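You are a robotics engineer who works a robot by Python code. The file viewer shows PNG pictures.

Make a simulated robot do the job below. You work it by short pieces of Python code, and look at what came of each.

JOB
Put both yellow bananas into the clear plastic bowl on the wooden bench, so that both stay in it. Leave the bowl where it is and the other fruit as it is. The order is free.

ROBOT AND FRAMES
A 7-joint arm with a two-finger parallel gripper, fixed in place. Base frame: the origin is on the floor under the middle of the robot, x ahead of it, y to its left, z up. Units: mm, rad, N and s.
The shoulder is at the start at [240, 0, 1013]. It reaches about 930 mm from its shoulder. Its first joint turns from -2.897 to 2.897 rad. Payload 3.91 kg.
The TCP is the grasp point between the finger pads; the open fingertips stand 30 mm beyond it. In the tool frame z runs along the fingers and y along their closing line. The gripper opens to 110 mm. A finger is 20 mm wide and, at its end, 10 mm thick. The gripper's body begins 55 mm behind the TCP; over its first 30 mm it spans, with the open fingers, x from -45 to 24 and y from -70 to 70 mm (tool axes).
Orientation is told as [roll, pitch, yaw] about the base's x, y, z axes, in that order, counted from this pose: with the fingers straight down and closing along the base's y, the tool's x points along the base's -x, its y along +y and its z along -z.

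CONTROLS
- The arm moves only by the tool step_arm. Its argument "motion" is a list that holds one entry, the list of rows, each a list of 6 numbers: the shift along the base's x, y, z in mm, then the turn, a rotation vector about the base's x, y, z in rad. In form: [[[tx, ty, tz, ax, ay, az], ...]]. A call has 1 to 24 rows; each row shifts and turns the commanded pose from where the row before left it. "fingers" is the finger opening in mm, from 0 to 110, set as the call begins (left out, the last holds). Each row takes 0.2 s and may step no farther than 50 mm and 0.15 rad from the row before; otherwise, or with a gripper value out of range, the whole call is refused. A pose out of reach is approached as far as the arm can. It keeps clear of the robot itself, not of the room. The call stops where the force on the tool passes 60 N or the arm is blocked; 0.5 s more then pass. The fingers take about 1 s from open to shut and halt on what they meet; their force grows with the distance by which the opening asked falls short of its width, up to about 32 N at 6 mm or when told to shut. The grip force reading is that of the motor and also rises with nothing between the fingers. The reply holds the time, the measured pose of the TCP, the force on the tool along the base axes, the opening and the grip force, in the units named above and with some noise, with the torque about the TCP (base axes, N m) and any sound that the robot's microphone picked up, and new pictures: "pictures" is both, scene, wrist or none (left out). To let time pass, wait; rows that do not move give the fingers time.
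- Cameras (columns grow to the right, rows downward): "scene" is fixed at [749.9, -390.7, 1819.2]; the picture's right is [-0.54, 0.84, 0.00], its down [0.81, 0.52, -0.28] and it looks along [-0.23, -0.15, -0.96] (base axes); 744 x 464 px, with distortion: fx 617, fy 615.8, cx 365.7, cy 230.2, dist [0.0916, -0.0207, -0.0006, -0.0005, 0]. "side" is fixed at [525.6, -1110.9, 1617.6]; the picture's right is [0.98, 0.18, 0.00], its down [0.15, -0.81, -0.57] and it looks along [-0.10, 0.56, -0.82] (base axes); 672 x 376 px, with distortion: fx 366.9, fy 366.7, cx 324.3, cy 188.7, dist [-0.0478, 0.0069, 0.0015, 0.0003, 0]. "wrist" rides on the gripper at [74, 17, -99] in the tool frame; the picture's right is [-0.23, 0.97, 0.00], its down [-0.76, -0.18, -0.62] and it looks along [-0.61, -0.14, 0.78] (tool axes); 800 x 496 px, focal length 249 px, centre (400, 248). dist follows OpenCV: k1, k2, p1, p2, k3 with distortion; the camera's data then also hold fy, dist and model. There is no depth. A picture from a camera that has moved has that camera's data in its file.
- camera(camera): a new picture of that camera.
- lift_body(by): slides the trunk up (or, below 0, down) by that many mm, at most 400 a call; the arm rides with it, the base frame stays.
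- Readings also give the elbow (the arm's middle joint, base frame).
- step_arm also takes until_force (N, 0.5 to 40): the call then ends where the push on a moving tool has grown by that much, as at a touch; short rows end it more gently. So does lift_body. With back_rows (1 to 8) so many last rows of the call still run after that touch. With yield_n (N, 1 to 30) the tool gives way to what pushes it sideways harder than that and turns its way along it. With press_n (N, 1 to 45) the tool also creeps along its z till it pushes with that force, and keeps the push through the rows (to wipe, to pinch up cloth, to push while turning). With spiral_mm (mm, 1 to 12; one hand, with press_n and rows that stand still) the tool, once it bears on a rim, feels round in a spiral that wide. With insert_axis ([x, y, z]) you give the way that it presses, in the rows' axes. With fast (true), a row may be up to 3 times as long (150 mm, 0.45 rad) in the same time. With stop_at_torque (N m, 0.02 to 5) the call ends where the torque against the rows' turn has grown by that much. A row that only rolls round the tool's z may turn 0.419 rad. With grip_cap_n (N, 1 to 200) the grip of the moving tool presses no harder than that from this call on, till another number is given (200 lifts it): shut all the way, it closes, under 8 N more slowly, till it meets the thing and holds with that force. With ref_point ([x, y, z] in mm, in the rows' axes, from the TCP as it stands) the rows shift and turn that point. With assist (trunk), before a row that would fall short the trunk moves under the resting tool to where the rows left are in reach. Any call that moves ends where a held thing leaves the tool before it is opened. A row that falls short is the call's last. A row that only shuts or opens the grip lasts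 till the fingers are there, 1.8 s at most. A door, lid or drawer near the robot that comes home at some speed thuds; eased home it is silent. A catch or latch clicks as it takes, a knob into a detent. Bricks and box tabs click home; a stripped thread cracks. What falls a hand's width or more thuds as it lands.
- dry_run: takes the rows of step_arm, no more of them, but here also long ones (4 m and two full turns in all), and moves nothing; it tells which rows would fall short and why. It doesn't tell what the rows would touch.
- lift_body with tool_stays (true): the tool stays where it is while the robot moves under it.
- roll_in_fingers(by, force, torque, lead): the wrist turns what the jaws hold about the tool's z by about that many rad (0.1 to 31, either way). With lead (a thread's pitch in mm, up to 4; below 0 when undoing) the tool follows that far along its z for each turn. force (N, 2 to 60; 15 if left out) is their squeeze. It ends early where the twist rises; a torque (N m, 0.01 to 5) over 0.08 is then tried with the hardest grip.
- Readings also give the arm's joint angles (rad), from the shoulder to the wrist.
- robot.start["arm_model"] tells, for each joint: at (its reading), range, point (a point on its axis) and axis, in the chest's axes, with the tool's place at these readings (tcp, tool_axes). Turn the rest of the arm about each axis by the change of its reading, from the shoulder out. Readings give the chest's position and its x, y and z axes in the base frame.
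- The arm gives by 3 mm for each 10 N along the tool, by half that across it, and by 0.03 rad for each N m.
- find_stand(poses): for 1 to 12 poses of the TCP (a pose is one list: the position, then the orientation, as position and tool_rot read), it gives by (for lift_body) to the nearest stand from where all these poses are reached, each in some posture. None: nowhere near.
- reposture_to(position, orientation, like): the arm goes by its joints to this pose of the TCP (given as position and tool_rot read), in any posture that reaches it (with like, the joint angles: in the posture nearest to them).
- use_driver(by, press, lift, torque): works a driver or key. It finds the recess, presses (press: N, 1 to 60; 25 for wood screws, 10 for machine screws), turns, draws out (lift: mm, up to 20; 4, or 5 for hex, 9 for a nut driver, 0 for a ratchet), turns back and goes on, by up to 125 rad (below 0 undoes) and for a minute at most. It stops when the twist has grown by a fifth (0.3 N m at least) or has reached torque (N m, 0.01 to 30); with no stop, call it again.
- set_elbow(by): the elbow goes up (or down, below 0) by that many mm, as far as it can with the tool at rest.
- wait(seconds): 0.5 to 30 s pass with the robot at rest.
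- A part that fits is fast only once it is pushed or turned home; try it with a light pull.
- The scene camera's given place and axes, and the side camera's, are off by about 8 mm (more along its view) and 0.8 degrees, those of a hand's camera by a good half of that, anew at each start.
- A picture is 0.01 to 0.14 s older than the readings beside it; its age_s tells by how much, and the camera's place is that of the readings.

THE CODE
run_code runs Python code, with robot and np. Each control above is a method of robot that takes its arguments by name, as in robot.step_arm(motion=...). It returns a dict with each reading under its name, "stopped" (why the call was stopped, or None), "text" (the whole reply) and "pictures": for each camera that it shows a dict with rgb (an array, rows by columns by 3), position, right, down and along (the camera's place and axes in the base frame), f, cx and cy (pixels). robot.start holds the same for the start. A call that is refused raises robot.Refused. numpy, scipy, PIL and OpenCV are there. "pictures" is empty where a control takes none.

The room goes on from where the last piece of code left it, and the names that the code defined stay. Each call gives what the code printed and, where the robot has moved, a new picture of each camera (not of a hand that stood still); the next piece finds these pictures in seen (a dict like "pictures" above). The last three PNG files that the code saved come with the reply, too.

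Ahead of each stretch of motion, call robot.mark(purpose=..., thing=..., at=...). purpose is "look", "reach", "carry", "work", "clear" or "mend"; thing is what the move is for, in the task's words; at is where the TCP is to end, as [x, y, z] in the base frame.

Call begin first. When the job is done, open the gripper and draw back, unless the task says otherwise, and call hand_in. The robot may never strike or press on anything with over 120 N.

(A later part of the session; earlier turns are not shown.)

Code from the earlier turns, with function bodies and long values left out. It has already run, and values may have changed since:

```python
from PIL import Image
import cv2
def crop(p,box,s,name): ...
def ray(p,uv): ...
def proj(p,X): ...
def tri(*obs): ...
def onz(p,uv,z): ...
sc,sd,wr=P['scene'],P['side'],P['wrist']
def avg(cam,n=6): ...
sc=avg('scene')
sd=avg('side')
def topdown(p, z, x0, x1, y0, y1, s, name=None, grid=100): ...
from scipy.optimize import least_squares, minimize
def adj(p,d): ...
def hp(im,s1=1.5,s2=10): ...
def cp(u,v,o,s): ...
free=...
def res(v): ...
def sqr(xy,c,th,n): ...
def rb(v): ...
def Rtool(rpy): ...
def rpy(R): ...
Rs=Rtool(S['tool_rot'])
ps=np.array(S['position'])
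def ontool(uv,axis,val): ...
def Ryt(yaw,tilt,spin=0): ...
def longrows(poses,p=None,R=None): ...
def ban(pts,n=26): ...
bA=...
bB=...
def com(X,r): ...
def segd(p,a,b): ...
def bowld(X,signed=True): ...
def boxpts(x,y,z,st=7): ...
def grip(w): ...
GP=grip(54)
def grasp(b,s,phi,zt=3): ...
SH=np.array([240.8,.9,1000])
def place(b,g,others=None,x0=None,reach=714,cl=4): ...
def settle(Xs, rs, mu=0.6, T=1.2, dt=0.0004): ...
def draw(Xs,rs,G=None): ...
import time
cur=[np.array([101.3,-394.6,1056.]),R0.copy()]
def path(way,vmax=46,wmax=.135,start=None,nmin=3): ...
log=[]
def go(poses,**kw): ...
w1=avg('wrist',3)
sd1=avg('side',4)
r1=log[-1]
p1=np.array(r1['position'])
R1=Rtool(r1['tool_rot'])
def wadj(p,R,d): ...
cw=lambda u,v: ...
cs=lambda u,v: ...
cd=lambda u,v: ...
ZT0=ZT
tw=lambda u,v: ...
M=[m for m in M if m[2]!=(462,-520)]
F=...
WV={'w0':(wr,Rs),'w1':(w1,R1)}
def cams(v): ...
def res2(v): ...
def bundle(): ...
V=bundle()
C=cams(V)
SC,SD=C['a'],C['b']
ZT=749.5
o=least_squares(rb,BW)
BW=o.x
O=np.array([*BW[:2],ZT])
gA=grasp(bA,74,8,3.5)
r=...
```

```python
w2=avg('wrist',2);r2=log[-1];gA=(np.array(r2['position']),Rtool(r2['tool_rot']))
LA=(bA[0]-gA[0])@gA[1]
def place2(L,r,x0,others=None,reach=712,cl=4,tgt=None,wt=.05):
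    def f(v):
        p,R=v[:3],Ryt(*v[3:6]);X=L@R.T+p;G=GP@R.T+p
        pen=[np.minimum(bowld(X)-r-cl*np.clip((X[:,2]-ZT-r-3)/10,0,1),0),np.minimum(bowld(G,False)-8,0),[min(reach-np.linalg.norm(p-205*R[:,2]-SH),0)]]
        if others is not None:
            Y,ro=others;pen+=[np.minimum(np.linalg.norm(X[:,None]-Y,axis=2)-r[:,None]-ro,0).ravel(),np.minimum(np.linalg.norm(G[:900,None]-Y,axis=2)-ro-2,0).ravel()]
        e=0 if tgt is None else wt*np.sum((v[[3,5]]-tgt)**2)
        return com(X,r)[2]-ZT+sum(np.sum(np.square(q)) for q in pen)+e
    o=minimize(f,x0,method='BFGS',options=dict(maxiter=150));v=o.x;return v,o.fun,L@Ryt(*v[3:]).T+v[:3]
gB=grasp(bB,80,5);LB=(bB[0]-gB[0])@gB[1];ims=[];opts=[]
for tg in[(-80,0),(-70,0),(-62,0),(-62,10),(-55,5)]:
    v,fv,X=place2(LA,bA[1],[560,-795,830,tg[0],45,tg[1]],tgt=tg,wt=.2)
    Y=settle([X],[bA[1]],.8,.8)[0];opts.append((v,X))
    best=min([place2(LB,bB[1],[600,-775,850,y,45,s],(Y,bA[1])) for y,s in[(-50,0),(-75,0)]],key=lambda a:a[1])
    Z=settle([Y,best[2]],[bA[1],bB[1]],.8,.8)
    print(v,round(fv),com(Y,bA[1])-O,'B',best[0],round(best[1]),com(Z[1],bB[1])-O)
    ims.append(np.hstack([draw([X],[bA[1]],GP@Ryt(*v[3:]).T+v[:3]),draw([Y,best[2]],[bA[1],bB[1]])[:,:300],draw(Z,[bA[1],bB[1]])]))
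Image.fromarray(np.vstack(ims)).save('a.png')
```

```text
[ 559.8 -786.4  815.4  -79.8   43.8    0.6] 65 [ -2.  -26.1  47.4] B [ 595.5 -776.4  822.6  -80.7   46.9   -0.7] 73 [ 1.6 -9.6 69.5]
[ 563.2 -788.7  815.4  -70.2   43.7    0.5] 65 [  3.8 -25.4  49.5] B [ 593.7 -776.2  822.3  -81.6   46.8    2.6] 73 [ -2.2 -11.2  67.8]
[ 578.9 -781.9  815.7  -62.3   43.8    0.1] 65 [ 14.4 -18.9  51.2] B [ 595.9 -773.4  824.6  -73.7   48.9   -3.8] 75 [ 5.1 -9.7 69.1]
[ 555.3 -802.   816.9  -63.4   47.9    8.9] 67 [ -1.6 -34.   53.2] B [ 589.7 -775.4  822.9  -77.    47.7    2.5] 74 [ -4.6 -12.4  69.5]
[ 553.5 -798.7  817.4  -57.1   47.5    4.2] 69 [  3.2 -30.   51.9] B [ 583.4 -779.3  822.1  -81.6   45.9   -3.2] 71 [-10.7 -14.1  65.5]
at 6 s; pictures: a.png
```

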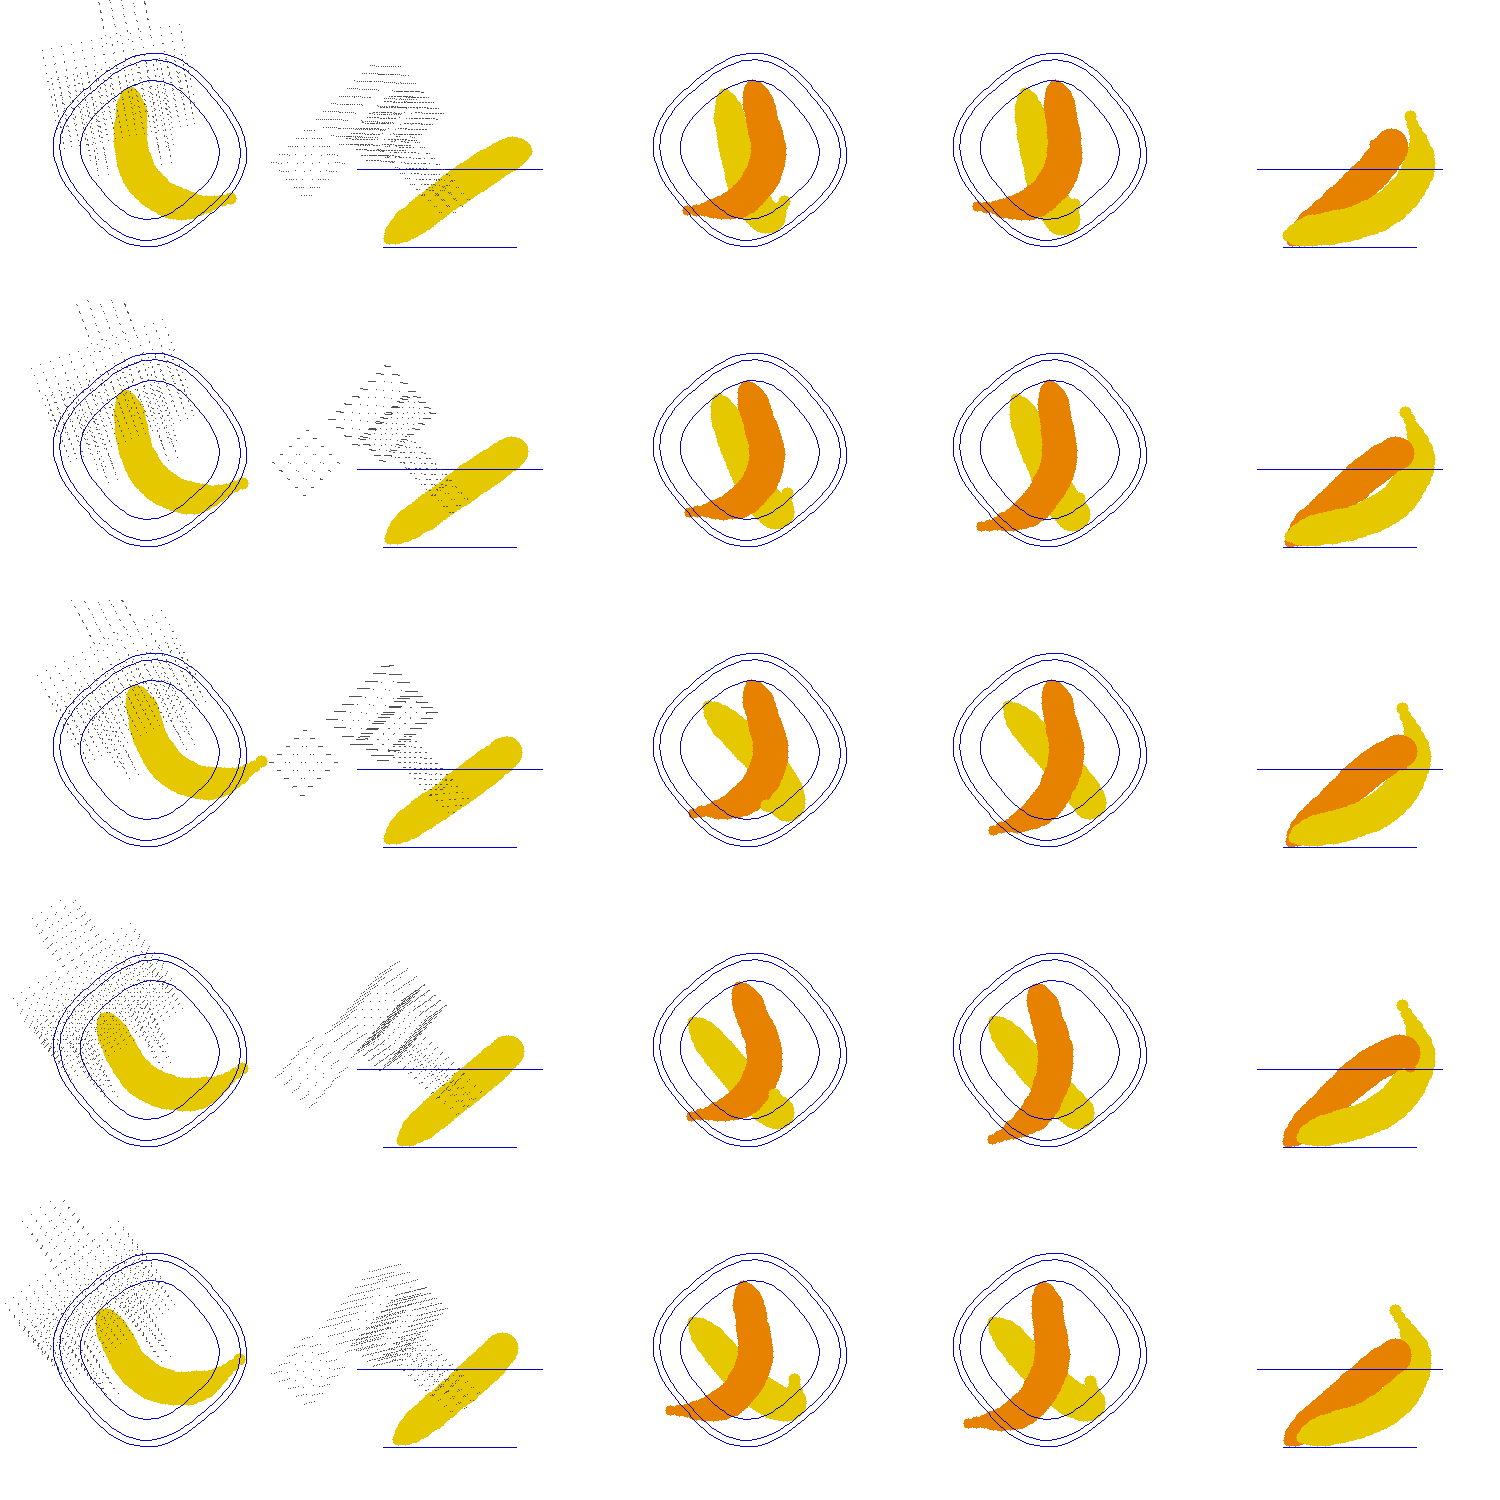

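```python
def place3(L,r,x0,others=None,reach=712,cl=4,tgt=None,wt=.2,pull=(0,0)):
    def f(v):
        p,R=v[:3],Ryt(*v[3:6]);X=L@R.T+p;G=GP@R.T+p
        pen=[np.minimum(bowld(X)-r-cl*np.clip((X[:,2]-ZT-r-3)/10,0,1),0),np.minimum(bowld(G,False)-8,0),[min(reach-np.linalg.norm(p-205*R[:,2]-SH),0)]]
        if others is not None:
            Y,ro=others;pen+=[np.minimum(np.linalg.norm(X[:,None]-Y,axis=2)-r[:,None]-ro,0).ravel(),np.minimum(np.linalg.norm(G[:900,None]-Y,axis=2)-ro-2,0).ravel()]
        e=0 if tgt is None else wt*np.sum((v[[3,5]]-tgt)**2);c=com(X,r)-O
        return c[2]-c[:2]@np.array(pull)+sum(np.sum(np.square(q)) for q in pen)+e
    o=minimize(f,x0,method='BFGS',options=dict(maxiter=70));v=o.x;return v,o.fun,L@Ryt(*v[3:]).T+v[:3]
t0=time.time();ims=[];opts=[]
for tg in[(-80,0),(-80,-15),(-90,-10),(-80,-30),(-90,-30)]:
    v,fv,X=place3(LA,bA[1],[550,-785,830,tg[0],45,tg[1]],tgt=tg,pull=(-.3,0))
    Y=settle([X],[bA[1]],.7,.7)[0];opts.append((v,X));rs=[]
    for tb in[(-45,0),(-60,0),(-60,20),(-75,10)]:
        b=place3(LB,bB[1],[610,-775,840,tb[0],45,tb[1]],(Y,bA[1]),tgt=tb,pull=(.2,.05))
        Z=settle([Y,b[2]],[bA[1],bB[1]],.7,.6);rs.append((com(Z[1],bB[1])[2]-ZT,b,Z))
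    h,b,Z=min(rs,key=lambda a:a[0])
    print(v,com(X,bA[1])-O,com(Y,bA[1])-O,'B',b[0],np.array([a[0] for a in rs]))
    ims.append(np.hstack([draw([X],[bA[1]],GP@Ryt(*v[3:]).T+v[:3]),draw([Y,b[2]],[bA[1],bB[1]])[:,:300],draw(Z,[bA[1],bB[1]])]))
Image.fromarray(np.vstack(ims)).save('a.png');print(time.time()-t0)
```

```text
[ 550.7 -791.7  816.   -80.1   44.3    0.7] [-10.6 -20.3  65.5] [-10.2 -29.8  49. ] B [ 646.5 -787.4  861.6  -59.5   58.9   -0.1] [69.1 60.6 70.3 72.5]
[ 558.9 -783.9  821.6  -79.3   42.4  -13.5] [ -6.5 -15.2  72.3] [ -7.4 -23.4  43.8] B [ 602.  -769.1  846.2  -75.4   47.1    9.2] [73.7 81.1 74.7 69.6]
[ 556.4 -787.4  822.3  -88.6   46.6   -8.4] [-11.6 -19.9  74.4] [-15.9 -25.8  48. ] B [ 611.9 -787.   841.3  -47.3   57.    -4.1] [66.2 69.  74.3 70.2]
[ 551.4 -788.4  833.9  -79.7   42.8  -29.3] [-19.9 -22.1  85.8] [-23.2 -18.5  48.6] B [ 602.3 -770.2  846.3  -58.6   43.2    0.6] [74.4 71.9 75.1 73.5]
[ 546.2 -792.9  837.   -89.1   46.9  -29.4] [-29.9 -27.4  91.1] [-24.7 -26.2  64.2] B [ 601.3 -773.   839.2  -74.6   44.7    9.3] [71.8 69.8 73.9 67.8]
42.29342985153198
at 6 s; pictures: a.png
```

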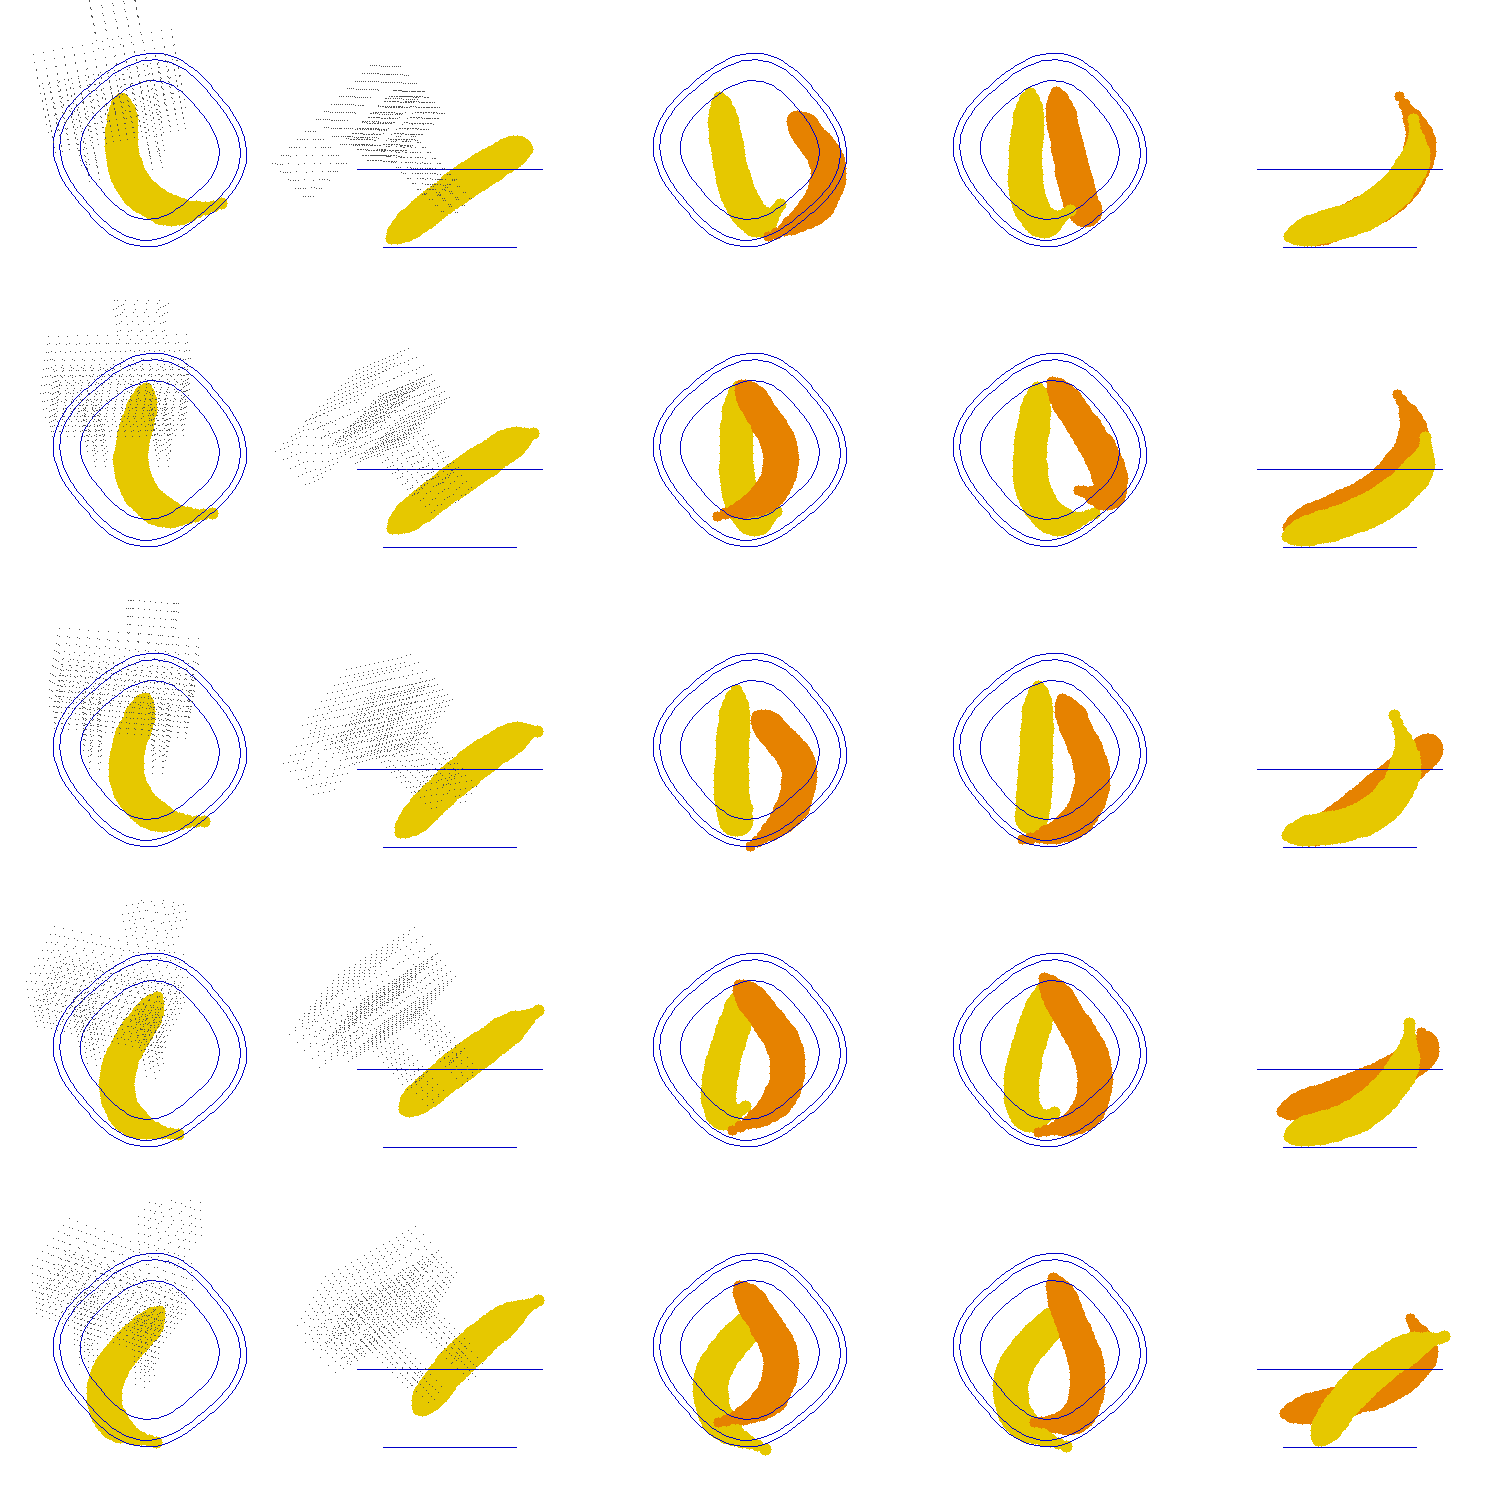

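```python
vA=opts[0][0];RA=Ryt(*vA[3:]);pA=vA[:3]
def check(pp,L=None,r=None,oth=None,G=None):
    G=GP if G is None else G;out=[]
    for p,R in pp:
        g=G@R.T+p;row=[*p,np.linalg.norm(p-205*R[:,2]-[240,0,1013]),bowld(g,False).min(),np.linalg.norm(segd(g,[410,-785,770],[235,-600,1010]),axis=1).min()]
        if L is not None:
            X=L@R.T+p;row+=[(bowld(X,False)-r).min(),(X[:,2]-r).min()-ZT]
            if oth is not None:row+=[(np.linalg.norm(X[:,None]-oth[0],axis=2)-r[:,None]-oth[1]).min()]
        if oth is not None:row+=[(np.linalg.norm(g[:,None]-oth[0],axis=2)-oth[1]).min()]
        out.append(row)
    out=np.array(out);print(out);return out
pp=path([(cur[0]+[-2,-3,60],cur[1]),([600,-590,925],Ryt(-15,22)),(pA+[0,0,85],RA)])
ck=check(pp,LA,bA[1],bB[:2])
d=robot.dry_run(motion=longrows(pp+[(pA,RA)],*cur));print(len(pp),d['text'])
if 'every row' in d['text'] and ck[:,4].min()>15 and ck[:,6].min()>12:
    robot.mark(purpose='carry',thing='first yellow banana',at=[float(x) for x in pA])
    r=go(pp)
```

```text
[[ 644.7 -433.9  800.4  595.7  166.9  288.4  198.    16.5    9.4    4.4]
 [ 643.7 -435.4  833.   596.6  176.2  289.1  191.8   49.1   32.8   25.6]
 [ 638.2 -449.4  870.9  603.7  188.8  281.3  183.3   87.2   63.8   57.6]
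 [ 632.8 -467.3  887.8  610.7  186.5  270.3  176.3  103.6   77.8   73.2]
 [ 628.  -484.5  898.6  616.7  174.2  258.1  169.6  113.3   85.    85.1]
 [ 623.4 -501.5  906.7  622.2  158.4  246.2  162.5  120.1   91.4   96.2]
 [ 618.8 -518.6  913.   627.3  143.5  235.9  154.5  125.1   98.4  103.7]
 [ 614.2 -535.9  917.9  632.2  129.2  227.   144.8  128.8  106.6  107.9]
 [ 609.5 -553.6  921.7  636.9  115.6  219.4  133.5  131.3  116.3  111.9]
 [ 604.7 -572.1  924.1  641.5  102.4  212.9  120.9  132.5  126.2  117.2]
 [ 599.5 -591.8  925.   646.3   89.3  207.1  106.5  131.8  134.2  124.3]
 [ 594.1 -612.6  925.   650.8   77.3  202.5   92.   130.2  142.   134.2]
 [ 588.7 -633.8  924.7  654.9   68.4  199.6   78.7  128.2  150.7  147.3]
 [ 583.3 -655.3  924.   659.1   63.1  190.6   67.5  125.8  160.   163.3]
 [ 577.9 -677.   922.7  663.9   61.2  181.1   57.5  122.4  169.8  181.7]
 [ 572.6 -699.   920.7  669.6   59.5  172.8   47.2  118.1  181.   193.8]
 [ 567.3 -721.2  917.7  676.7   55.7  165.5   36.3  112.9  193.9  189.1]
 [ 561.9 -743.6  913.7  685.5   58.4  159.    25.9  106.7  207.9  186. ]
 [ 556.6 -766.3  908.5  696.5   58.4  152.1   18.5   99.3  224.1  184.8]
 [ 552.7 -783.2  903.7  706.2   51.1  147.2   18.5   93.   237.4  186.6]
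 [ 550.7 -791.7  901.   711.6   46.5  144.9   22.2   89.6  244.4  188.6]]
21 would fall short: row 21, 22 (row 21: joint 7 at its end (1 is at the shoulder); short by 5.0 mm and 0.017 rad; another posture of the arm reaches the last pose; with assist the robot looks for a place from which the rows are in reach)
at 6 s; pictures: scene, wrist, side
```

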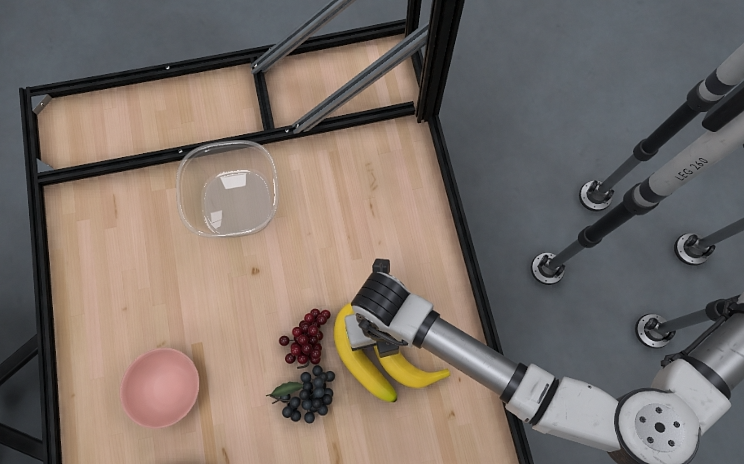

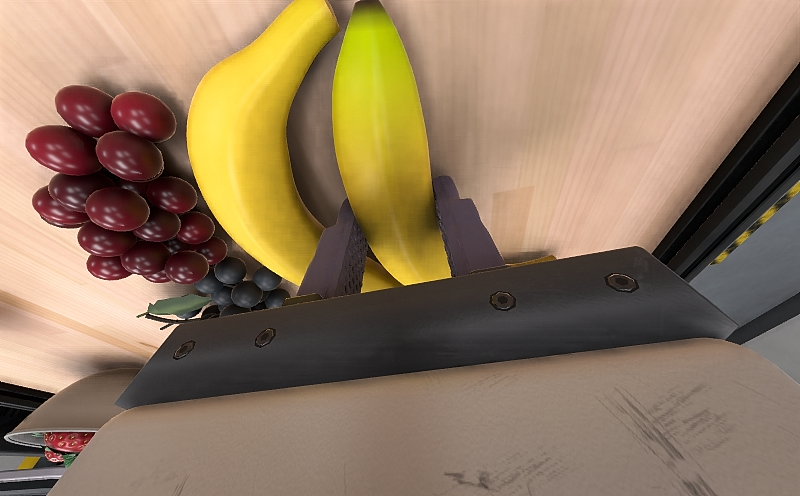

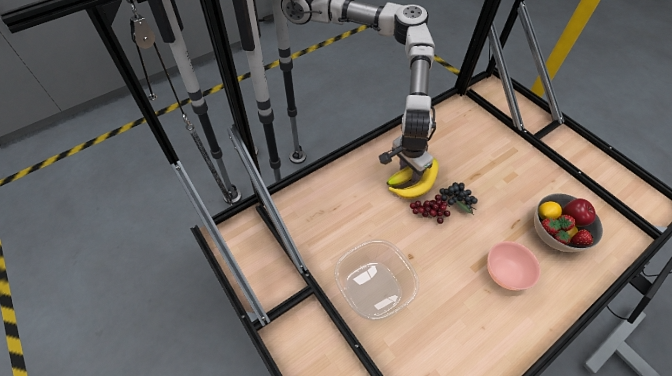

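```python
o2={}
for tg in[(-77,0),(-74,0),(-70,0),(-70,-6),(-66,-8)]:
    v,fv,X=place3(LA,bA[1],[552,-792,818,tg[0],45,tg[1]],tgt=tg,pull=(-.3,0),wt=1,reach=710)
    R=Ryt(*v[3:]);pp=path([(cur[0]+[-2,-3,60],cur[1]),([600,-590,925],Ryt(-15,22)),(v[:3]+[0,0,85],R)])
    d=robot.dry_run(motion=longrows(pp+[(v[:3]+[0,0,40],R),(v[:3]-[0,0,8],R)],*cur))
    Y=settle([X],[bA[1]],.7,.7)[0];o2[tg]=(v,pp,Y)
    print(v,com(X,bA[1])-O,com(Y,bA[1])-O,d['text'])
```

```text
[ 550.6 -792.7  816.7  -77.1   44.9    0.1] [ -9.7 -20.4  66.6] [ -9.  -30.4  49.6] every row is in reach
[ 550.9 -794.1  816.8  -74.1   45.     0.1] [ -8.2 -20.8  66.7] [ -7.6 -31.1  50.2] every row is in reach
[ 551.1 -795.9  817.2  -70.1   45.4    0.1] [ -6.6 -21.1  67.3] [ -6.1 -31.9  51.1] every row is in reach
[ 552.  -793.   818.6  -70.1   44.4   -5.8] [ -7.2 -19.7  69.2] [ -6.2 -29.1  48.9] every row is in reach
[ 551.7 -794.1  820.   -66.2   44.8   -7.8] [ -6.6 -20.   71. ] [ -5.5 -29.3  49.2] every row is in reach
at 6 s; pictures: scene, wrist, side
```

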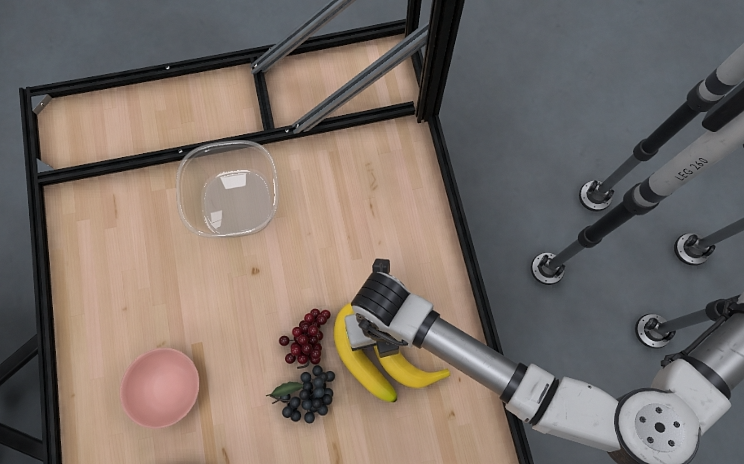

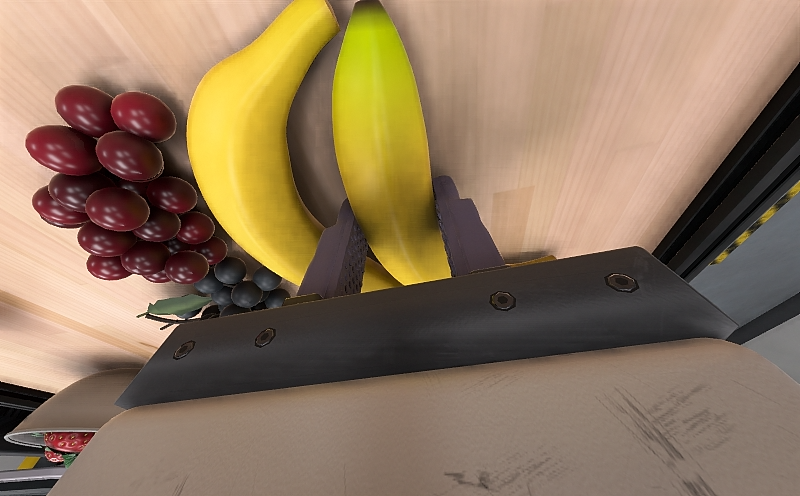

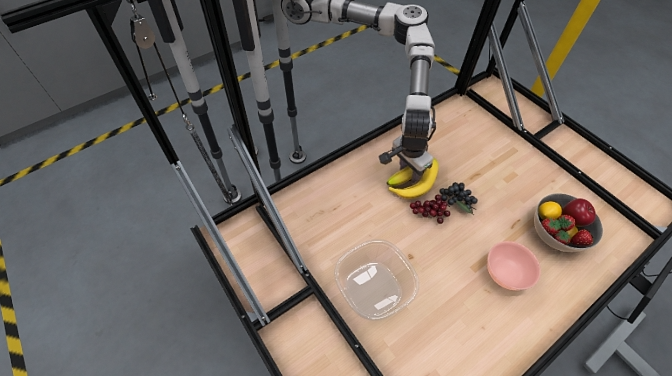

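```python
vA=o2[(-74,0)][0];RA=Ryt(*vA[3:]);pA=vA[:3]
pp=path([(cur[0]+[-3,0,60],cur[1]),([600,-590,928],Ryt(-12,22)),(pA+[0,0,88],RA)])
ck=check(pp,LA,bA[1],bB[:2])
if ck[:,4].min()>15 and ck[:,6].min()>12:
    robot.mark(purpose='carry',thing='first yellow banana',at=[float(x) for x in pA])
    r=go(pp)
```

```text
[[ 644.4 -433.6  800.7  595.3  167.2  288.4  198.1   16.8    9.8    4.8]
 [ 642.9 -433.6  833.9  594.8  178.1  289.7  193.3   50.    34.2   27.2]
 [ 636.2 -444.2  872.9  598.6  194.2  282.8  188.4   89.1   66.9   61. ]
 [ 630.5 -463.1  890.5  606.2  190.1  270.9  181.   106.1   81.6   76.3]
 [ 625.6 -482.2  901.9  613.8  176.2  257.6  173.   116.3   89.    88.5]
 [ 621.  -501.4  910.4  621.1  159.   244.5  164.2  123.5   95.5  100.1]
 [ 616.4 -521.   917.   628.1  142.5  233.1  154.4  128.8  103.   107.8]
 [ 611.8 -540.8  922.1  634.8  126.8  223.1  142.7  132.6  112.3  112.6]
 [ 607.  -561.2  925.8  641.3  111.8  214.4  129.6  134.9  123.2  117.2]
 [ 602.  -582.2  927.8  647.4   97.5  206.7  115.3  135.4  133.7  123.8]
 [ 596.4 -604.3  928.   652.8   83.8  199.6   99.7  133.9  142.5  132.5]
 [ 590.7 -626.8  927.8  657.5   73.2  194.3   85.2  131.9  151.8  144.8]
 [ 585.1 -649.7  927.3  662.    66.7  190.4   72.7  129.5  161.8  160.4]
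 [ 579.4 -672.8  926.2  666.6   64.5  184.4   62.   126.2  172.7  178.7]
 [ 573.8 -696.1  924.3  671.9   63.9  174.7   51.3  121.9  184.1  199.3]
 [ 568.2 -719.6  921.5  678.2   59.6  166.    40.2  116.7  197.4  198.2]
 [ 562.7 -743.3  917.6  686.1   60.7  158.2   29.7  110.4  212.2  195.3]
 [ 557.1 -767.2  912.3  695.9   63.2  151.    22.   102.9  228.7  193.7]
 [ 553.  -785.1  907.5  704.7   54.7  145.9   21.1   96.5  242.3  194.6]
 [ 550.9 -794.1  904.8  709.6   49.6  143.4   24.1   93.   249.5  196.1]]
t: 10.8
position: [548.8, -794.9, 904.7]
tool_rot: [0.0, -0.787, -1.295]
wrist_force: [0.5, -0.8, -1.6]
torque: [0.02, 0.05, 0.0]
grip_width: 37.3
grasp_force: 18.2
joint angles: [0.887, 1.627, 1.573, 0.586, 1.712, 0.846, 2.897]
elbow: [438.1, -301.1, 1029.4]
joints allow a turn about the tool's z of: [0.0, -5.934]
trunk travel left (down, up): [-528.0, 155.0]
chest position: [139.5, -0.6, 1013.1]
chest axes: [[1.0, 0.0, -0.0002], [0.0, 1.0, 0.0001], [0.0002, -0.0001, 1.0]]
at 11 s; pictures: scene, wrist, side
```

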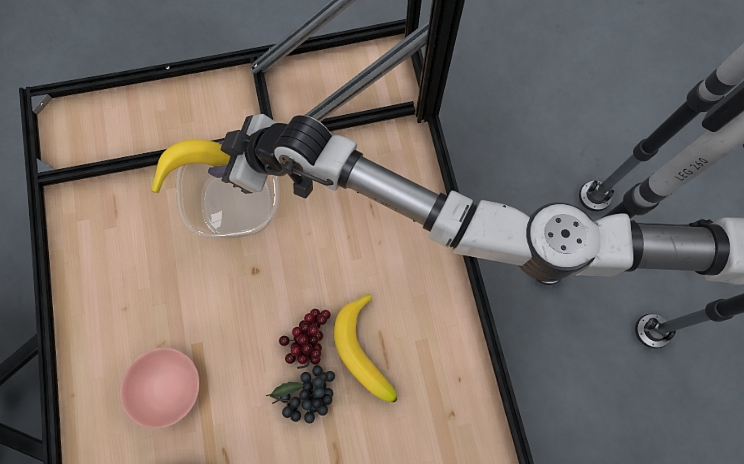

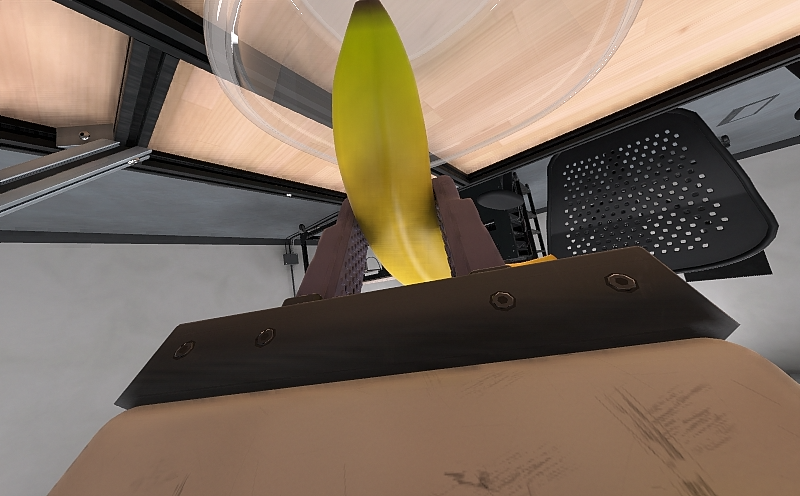

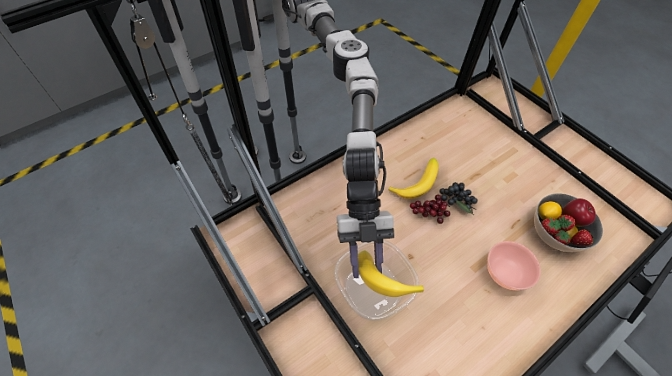

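```python
def snap():
    r=robot.camera(camera='wrist');R=Rtool(r['tool_rot'])
    return adj(avg('scene',4),V[:6]),adj(avg('side',4),V[6:12]),wadj(r['pictures']['wrist'],R,V[12:18]),np.array(r['position']),R
tt=np.linspace(0,2*np.pi,90);U=np.c_[np.cos(tt),np.sin(tt)]
def ring(R_,z):return np.c_[U/sqr(U,0,BW[2],BW[3])[:,None]*R_+BW[:2],np.full(len(U),z)]
def over(c,box,s,name,bans=(),pts=None):
    im=Image.fromarray(c['rgb']).crop(box);im=np.array(im.resize((im.width*s,im.height*s),Image.BICUBIC))
    f=lambda X:((proj(c,X)-box[:2]+.5)*s)
    for X,col in[(ring(BW[4],BW[5]),(255,0,0)),(ring(BW[6],ZT+3),(0,0,255))]+([(pts,(0,255,255))] if pts is not None else []):
        X=X[(X-c['position'])@c['along']>10]
        if len(X):
            for u in f(X):cv2.circle(im,(int(u[0]),int(u[1])),2,col,-1)
    for X,r in bans:
        for u,x,ri in zip(f(X),X,r):cv2.circle(im,(int(u[0]),int(u[1])),abs(int(ri*c['f']*s/((x-c['position'])@c['along']))),(0,160,0),1)
    Image.fromarray(im).save(name)
a3,b3,w3,p3,R3=snap();X=LA@R3.T+p3
tips=np.array([[x,y,30] for x in(-9,9) for y in(-28,-19,19,28)])
over(a3,(135,100,335,250),6,'a.png',[(X,bA[1])],tips@R3.T+p3);over(b3,(315,190,445,330),8,'b.png',[(X,bA[1])],tips@R3.T+p3);over(w3,(0,0,800,320),2,'c.png',[(X,bA[1])])
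```

```text
Traceback (most recent call last):
  File "code19", line 17, in <module>
    a3,b3,w3,p3,R3=snap();X=LA@R3.T+p3
                   ~~~~^^
  File "code19", line 3, in snap
    r=robot.camera(camera='wrist');R=Rtool(r['tool_rot'])
                                           ~^^^^^^^^^^^^
KeyError: 'tool_rot'
at 11 s; pictures: none, as the robot has not moved
```

```python
def snap():
    r=log[-1];R=Rtool(r['tool_rot'])
    return adj(avg('scene',4),V[:6]),adj(avg('side',4),V[6:12]),wadj(avg('wrist',1),R,V[12:18]),np.array(r['position']),R
a3,b3,w3,p3,R3=snap();X=LA@R3.T+p3
tips=np.array([[x,y,30] for x in(-9,9) for y in(-28,-19,19,28)])
over(a3,(135,100,335,250),6,'a.png',[(X,bA[1])],tips@R3.T+p3);over(b3,(315,190,445,330),8,'b.png',[(X,bA[1])],tips@R3.T+p3);over(w3,(0,0,800,320),2,'c.png',[(X,bA[1])])
print(R3.T@(w3['position']-p3))
```

```text
[ 64.7  15.1 -94.3]
at 11 s; pictures: a.png, b.png, c.png
```

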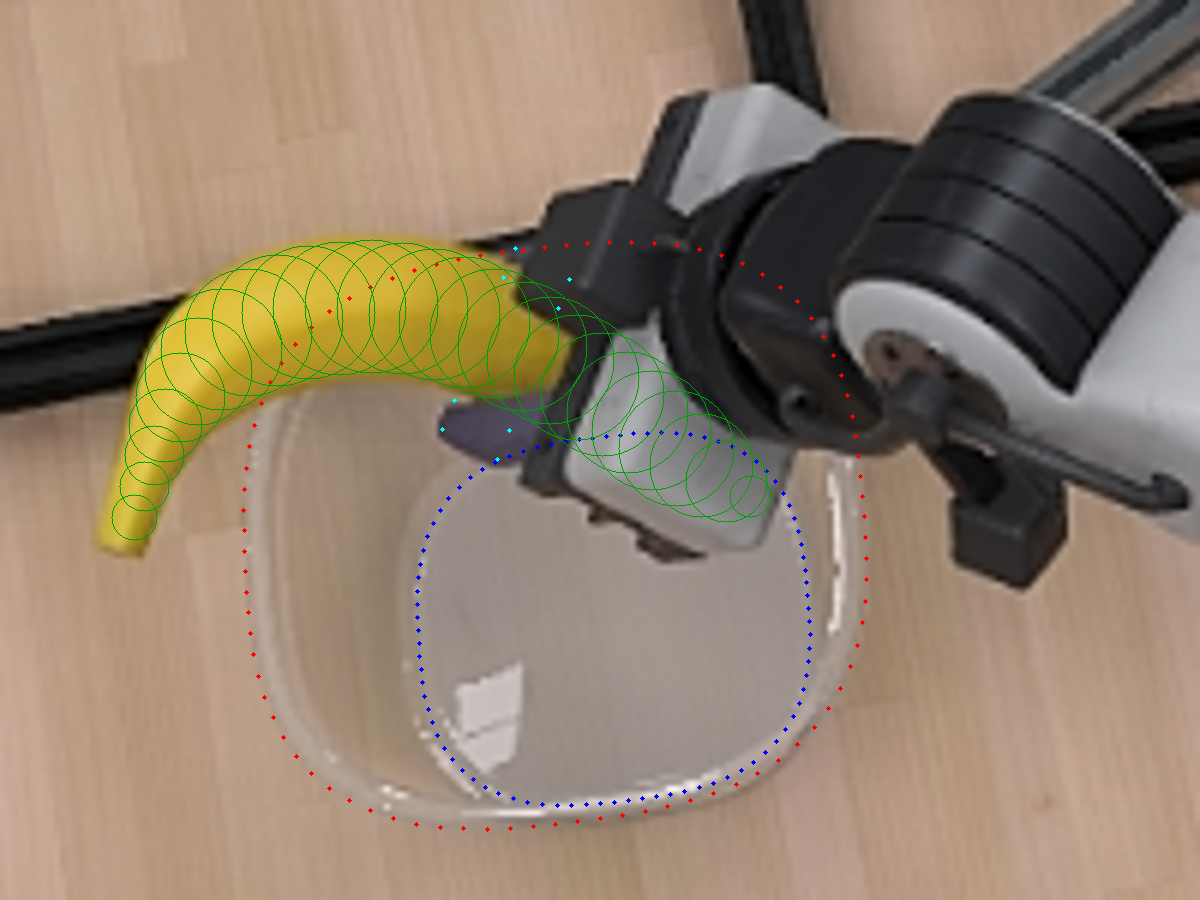

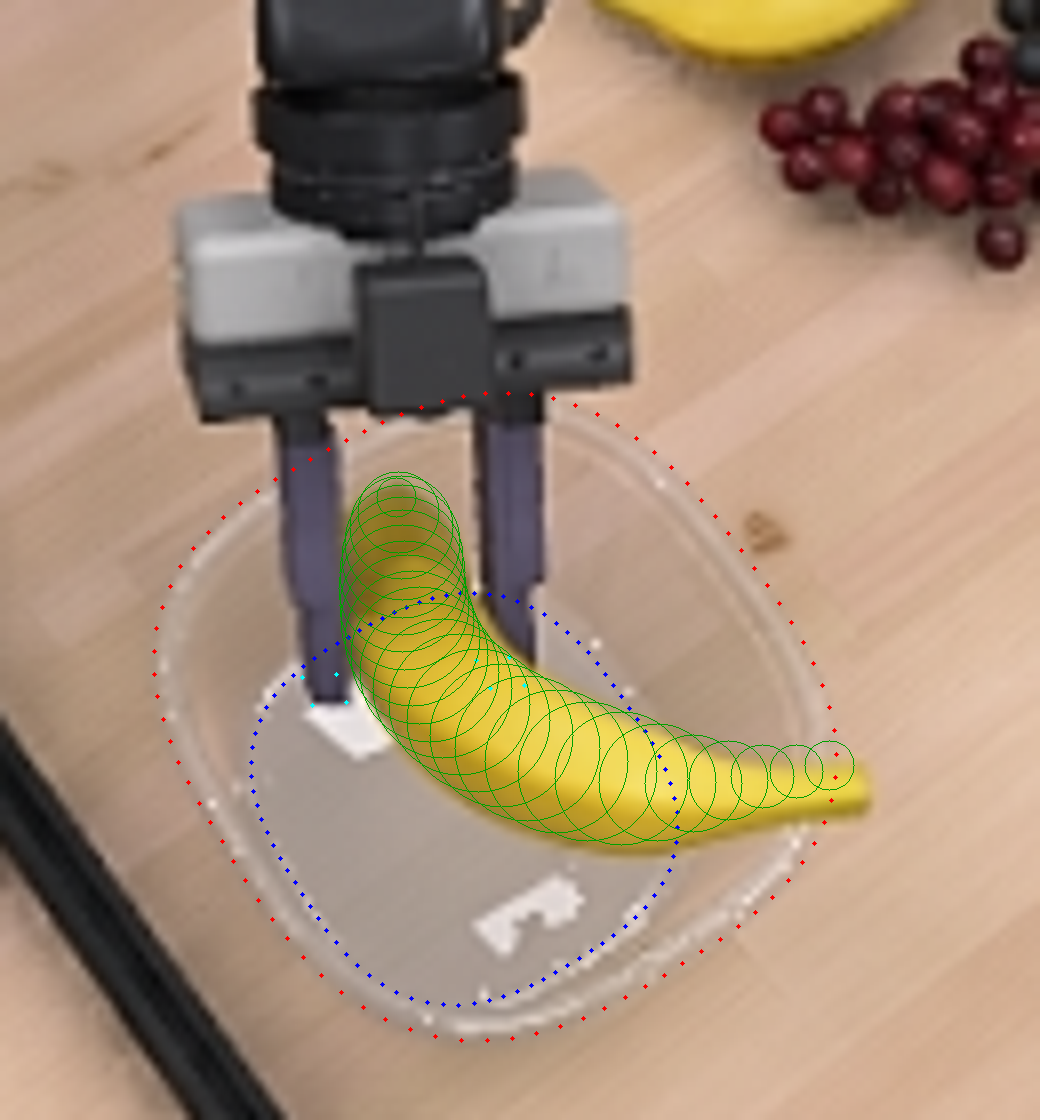

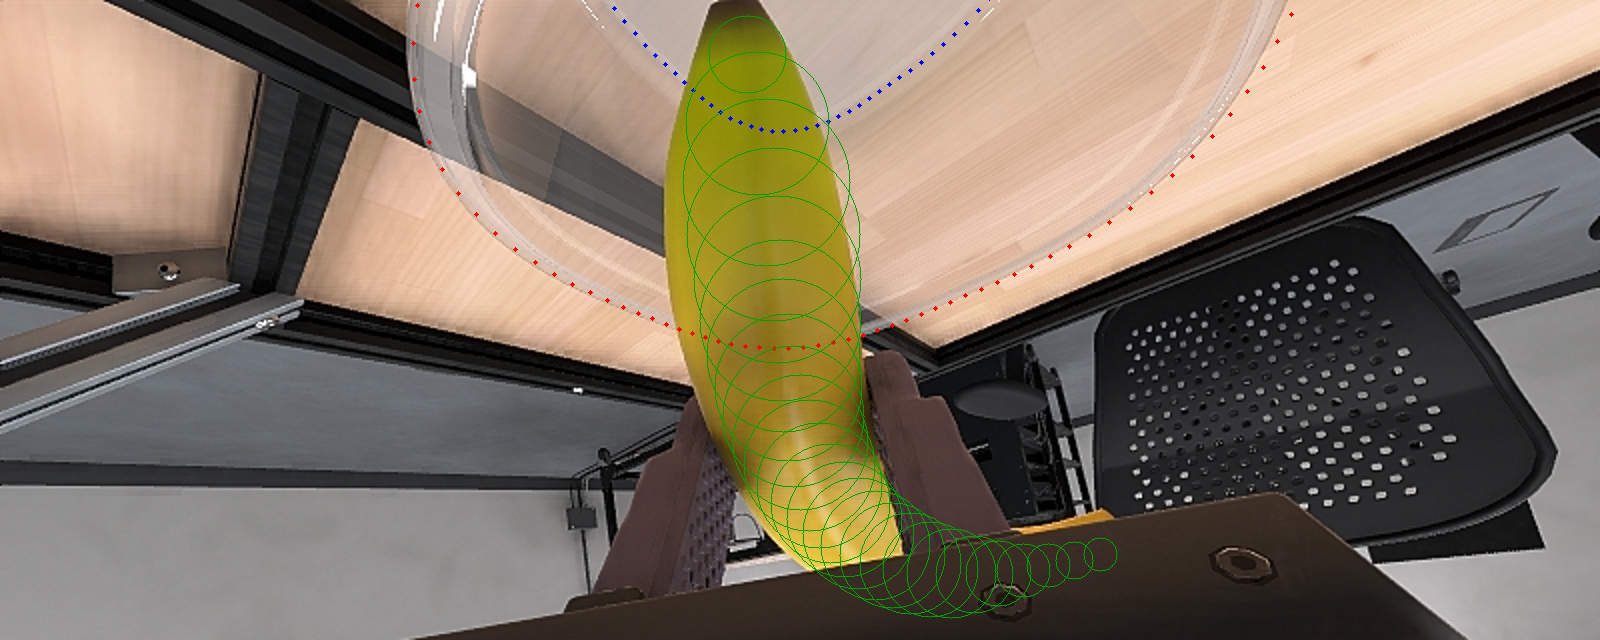

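```python
pA2=pA+[3,-1,0]
r=go(path([(pA2+[0,0,16],RA)],vmax=22))
if not r['stopped']:
    r=go([(pA2+[0,0,z],RA) for z in(12,8,4,1,-2)],until_force=1.5)
a3,b3,w3,p3,R3=snap();X=LA@R3.T+p3
over(a3,(135,100,335,250),6,'a.png');over(b3,(315,190,445,330),8,'b.png')
```

```text
t: 12.5
position: [552.5, -794.9, 833.3]
tool_rot: [0.0, -0.785, -1.291]
wrist_force: [0.4, -0.1, -0.6]
torque: [0.04, 0.02, -0.03]
grip_width: 37.3
grasp_force: 18.6
joint angles: [0.899, 1.529, 1.602, 0.555, 1.737, 0.747, 2.899]
elbow: [436.5, -306.7, 995.1]
joints allow a turn about the tool's z of: [0.0, -5.934]
trunk travel left (down, up): [-528.0, 155.0]
chest position: [139.4, -0.6, 1013.1]
chest axes: [[1.0, 0.0, -0.0001], [0.0, 1.0, 0.0], [0.0001, 0.0, 1.0]]
t: 14.5
position: [553.4, -795.7, 814.6]
tool_rot: [-0.001, -0.783, -1.29]
wrist_force: [0.2, -0.7, 0.4]
torque: [0.07, 0.01, 0.03]
grip_width: 37.3
grasp_force: 17.7
joint angles: [0.908, 1.504, 1.607, 0.538, 1.74, 0.724, 2.906]
elbow: [431.4, -303.7, 987.6]
joints allow a turn about the tool's z of: [0.0, -5.934]
trunk travel left (down, up): [-527.0, 155.0]
chest position: [139.4, -0.6, 1013.1]
chest axes: [[1.0, 0.0, 0.0], [0.0, 1.0, 0.0], [0.0, 0.0, 1.0]]
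stopped in row 5: the force on the tool changed by as much as was asked; the commanded pose now lies on the row's line, as far along as the tool got
at 15 s; pictures: scene, wrist, side, a.png, b.png
```

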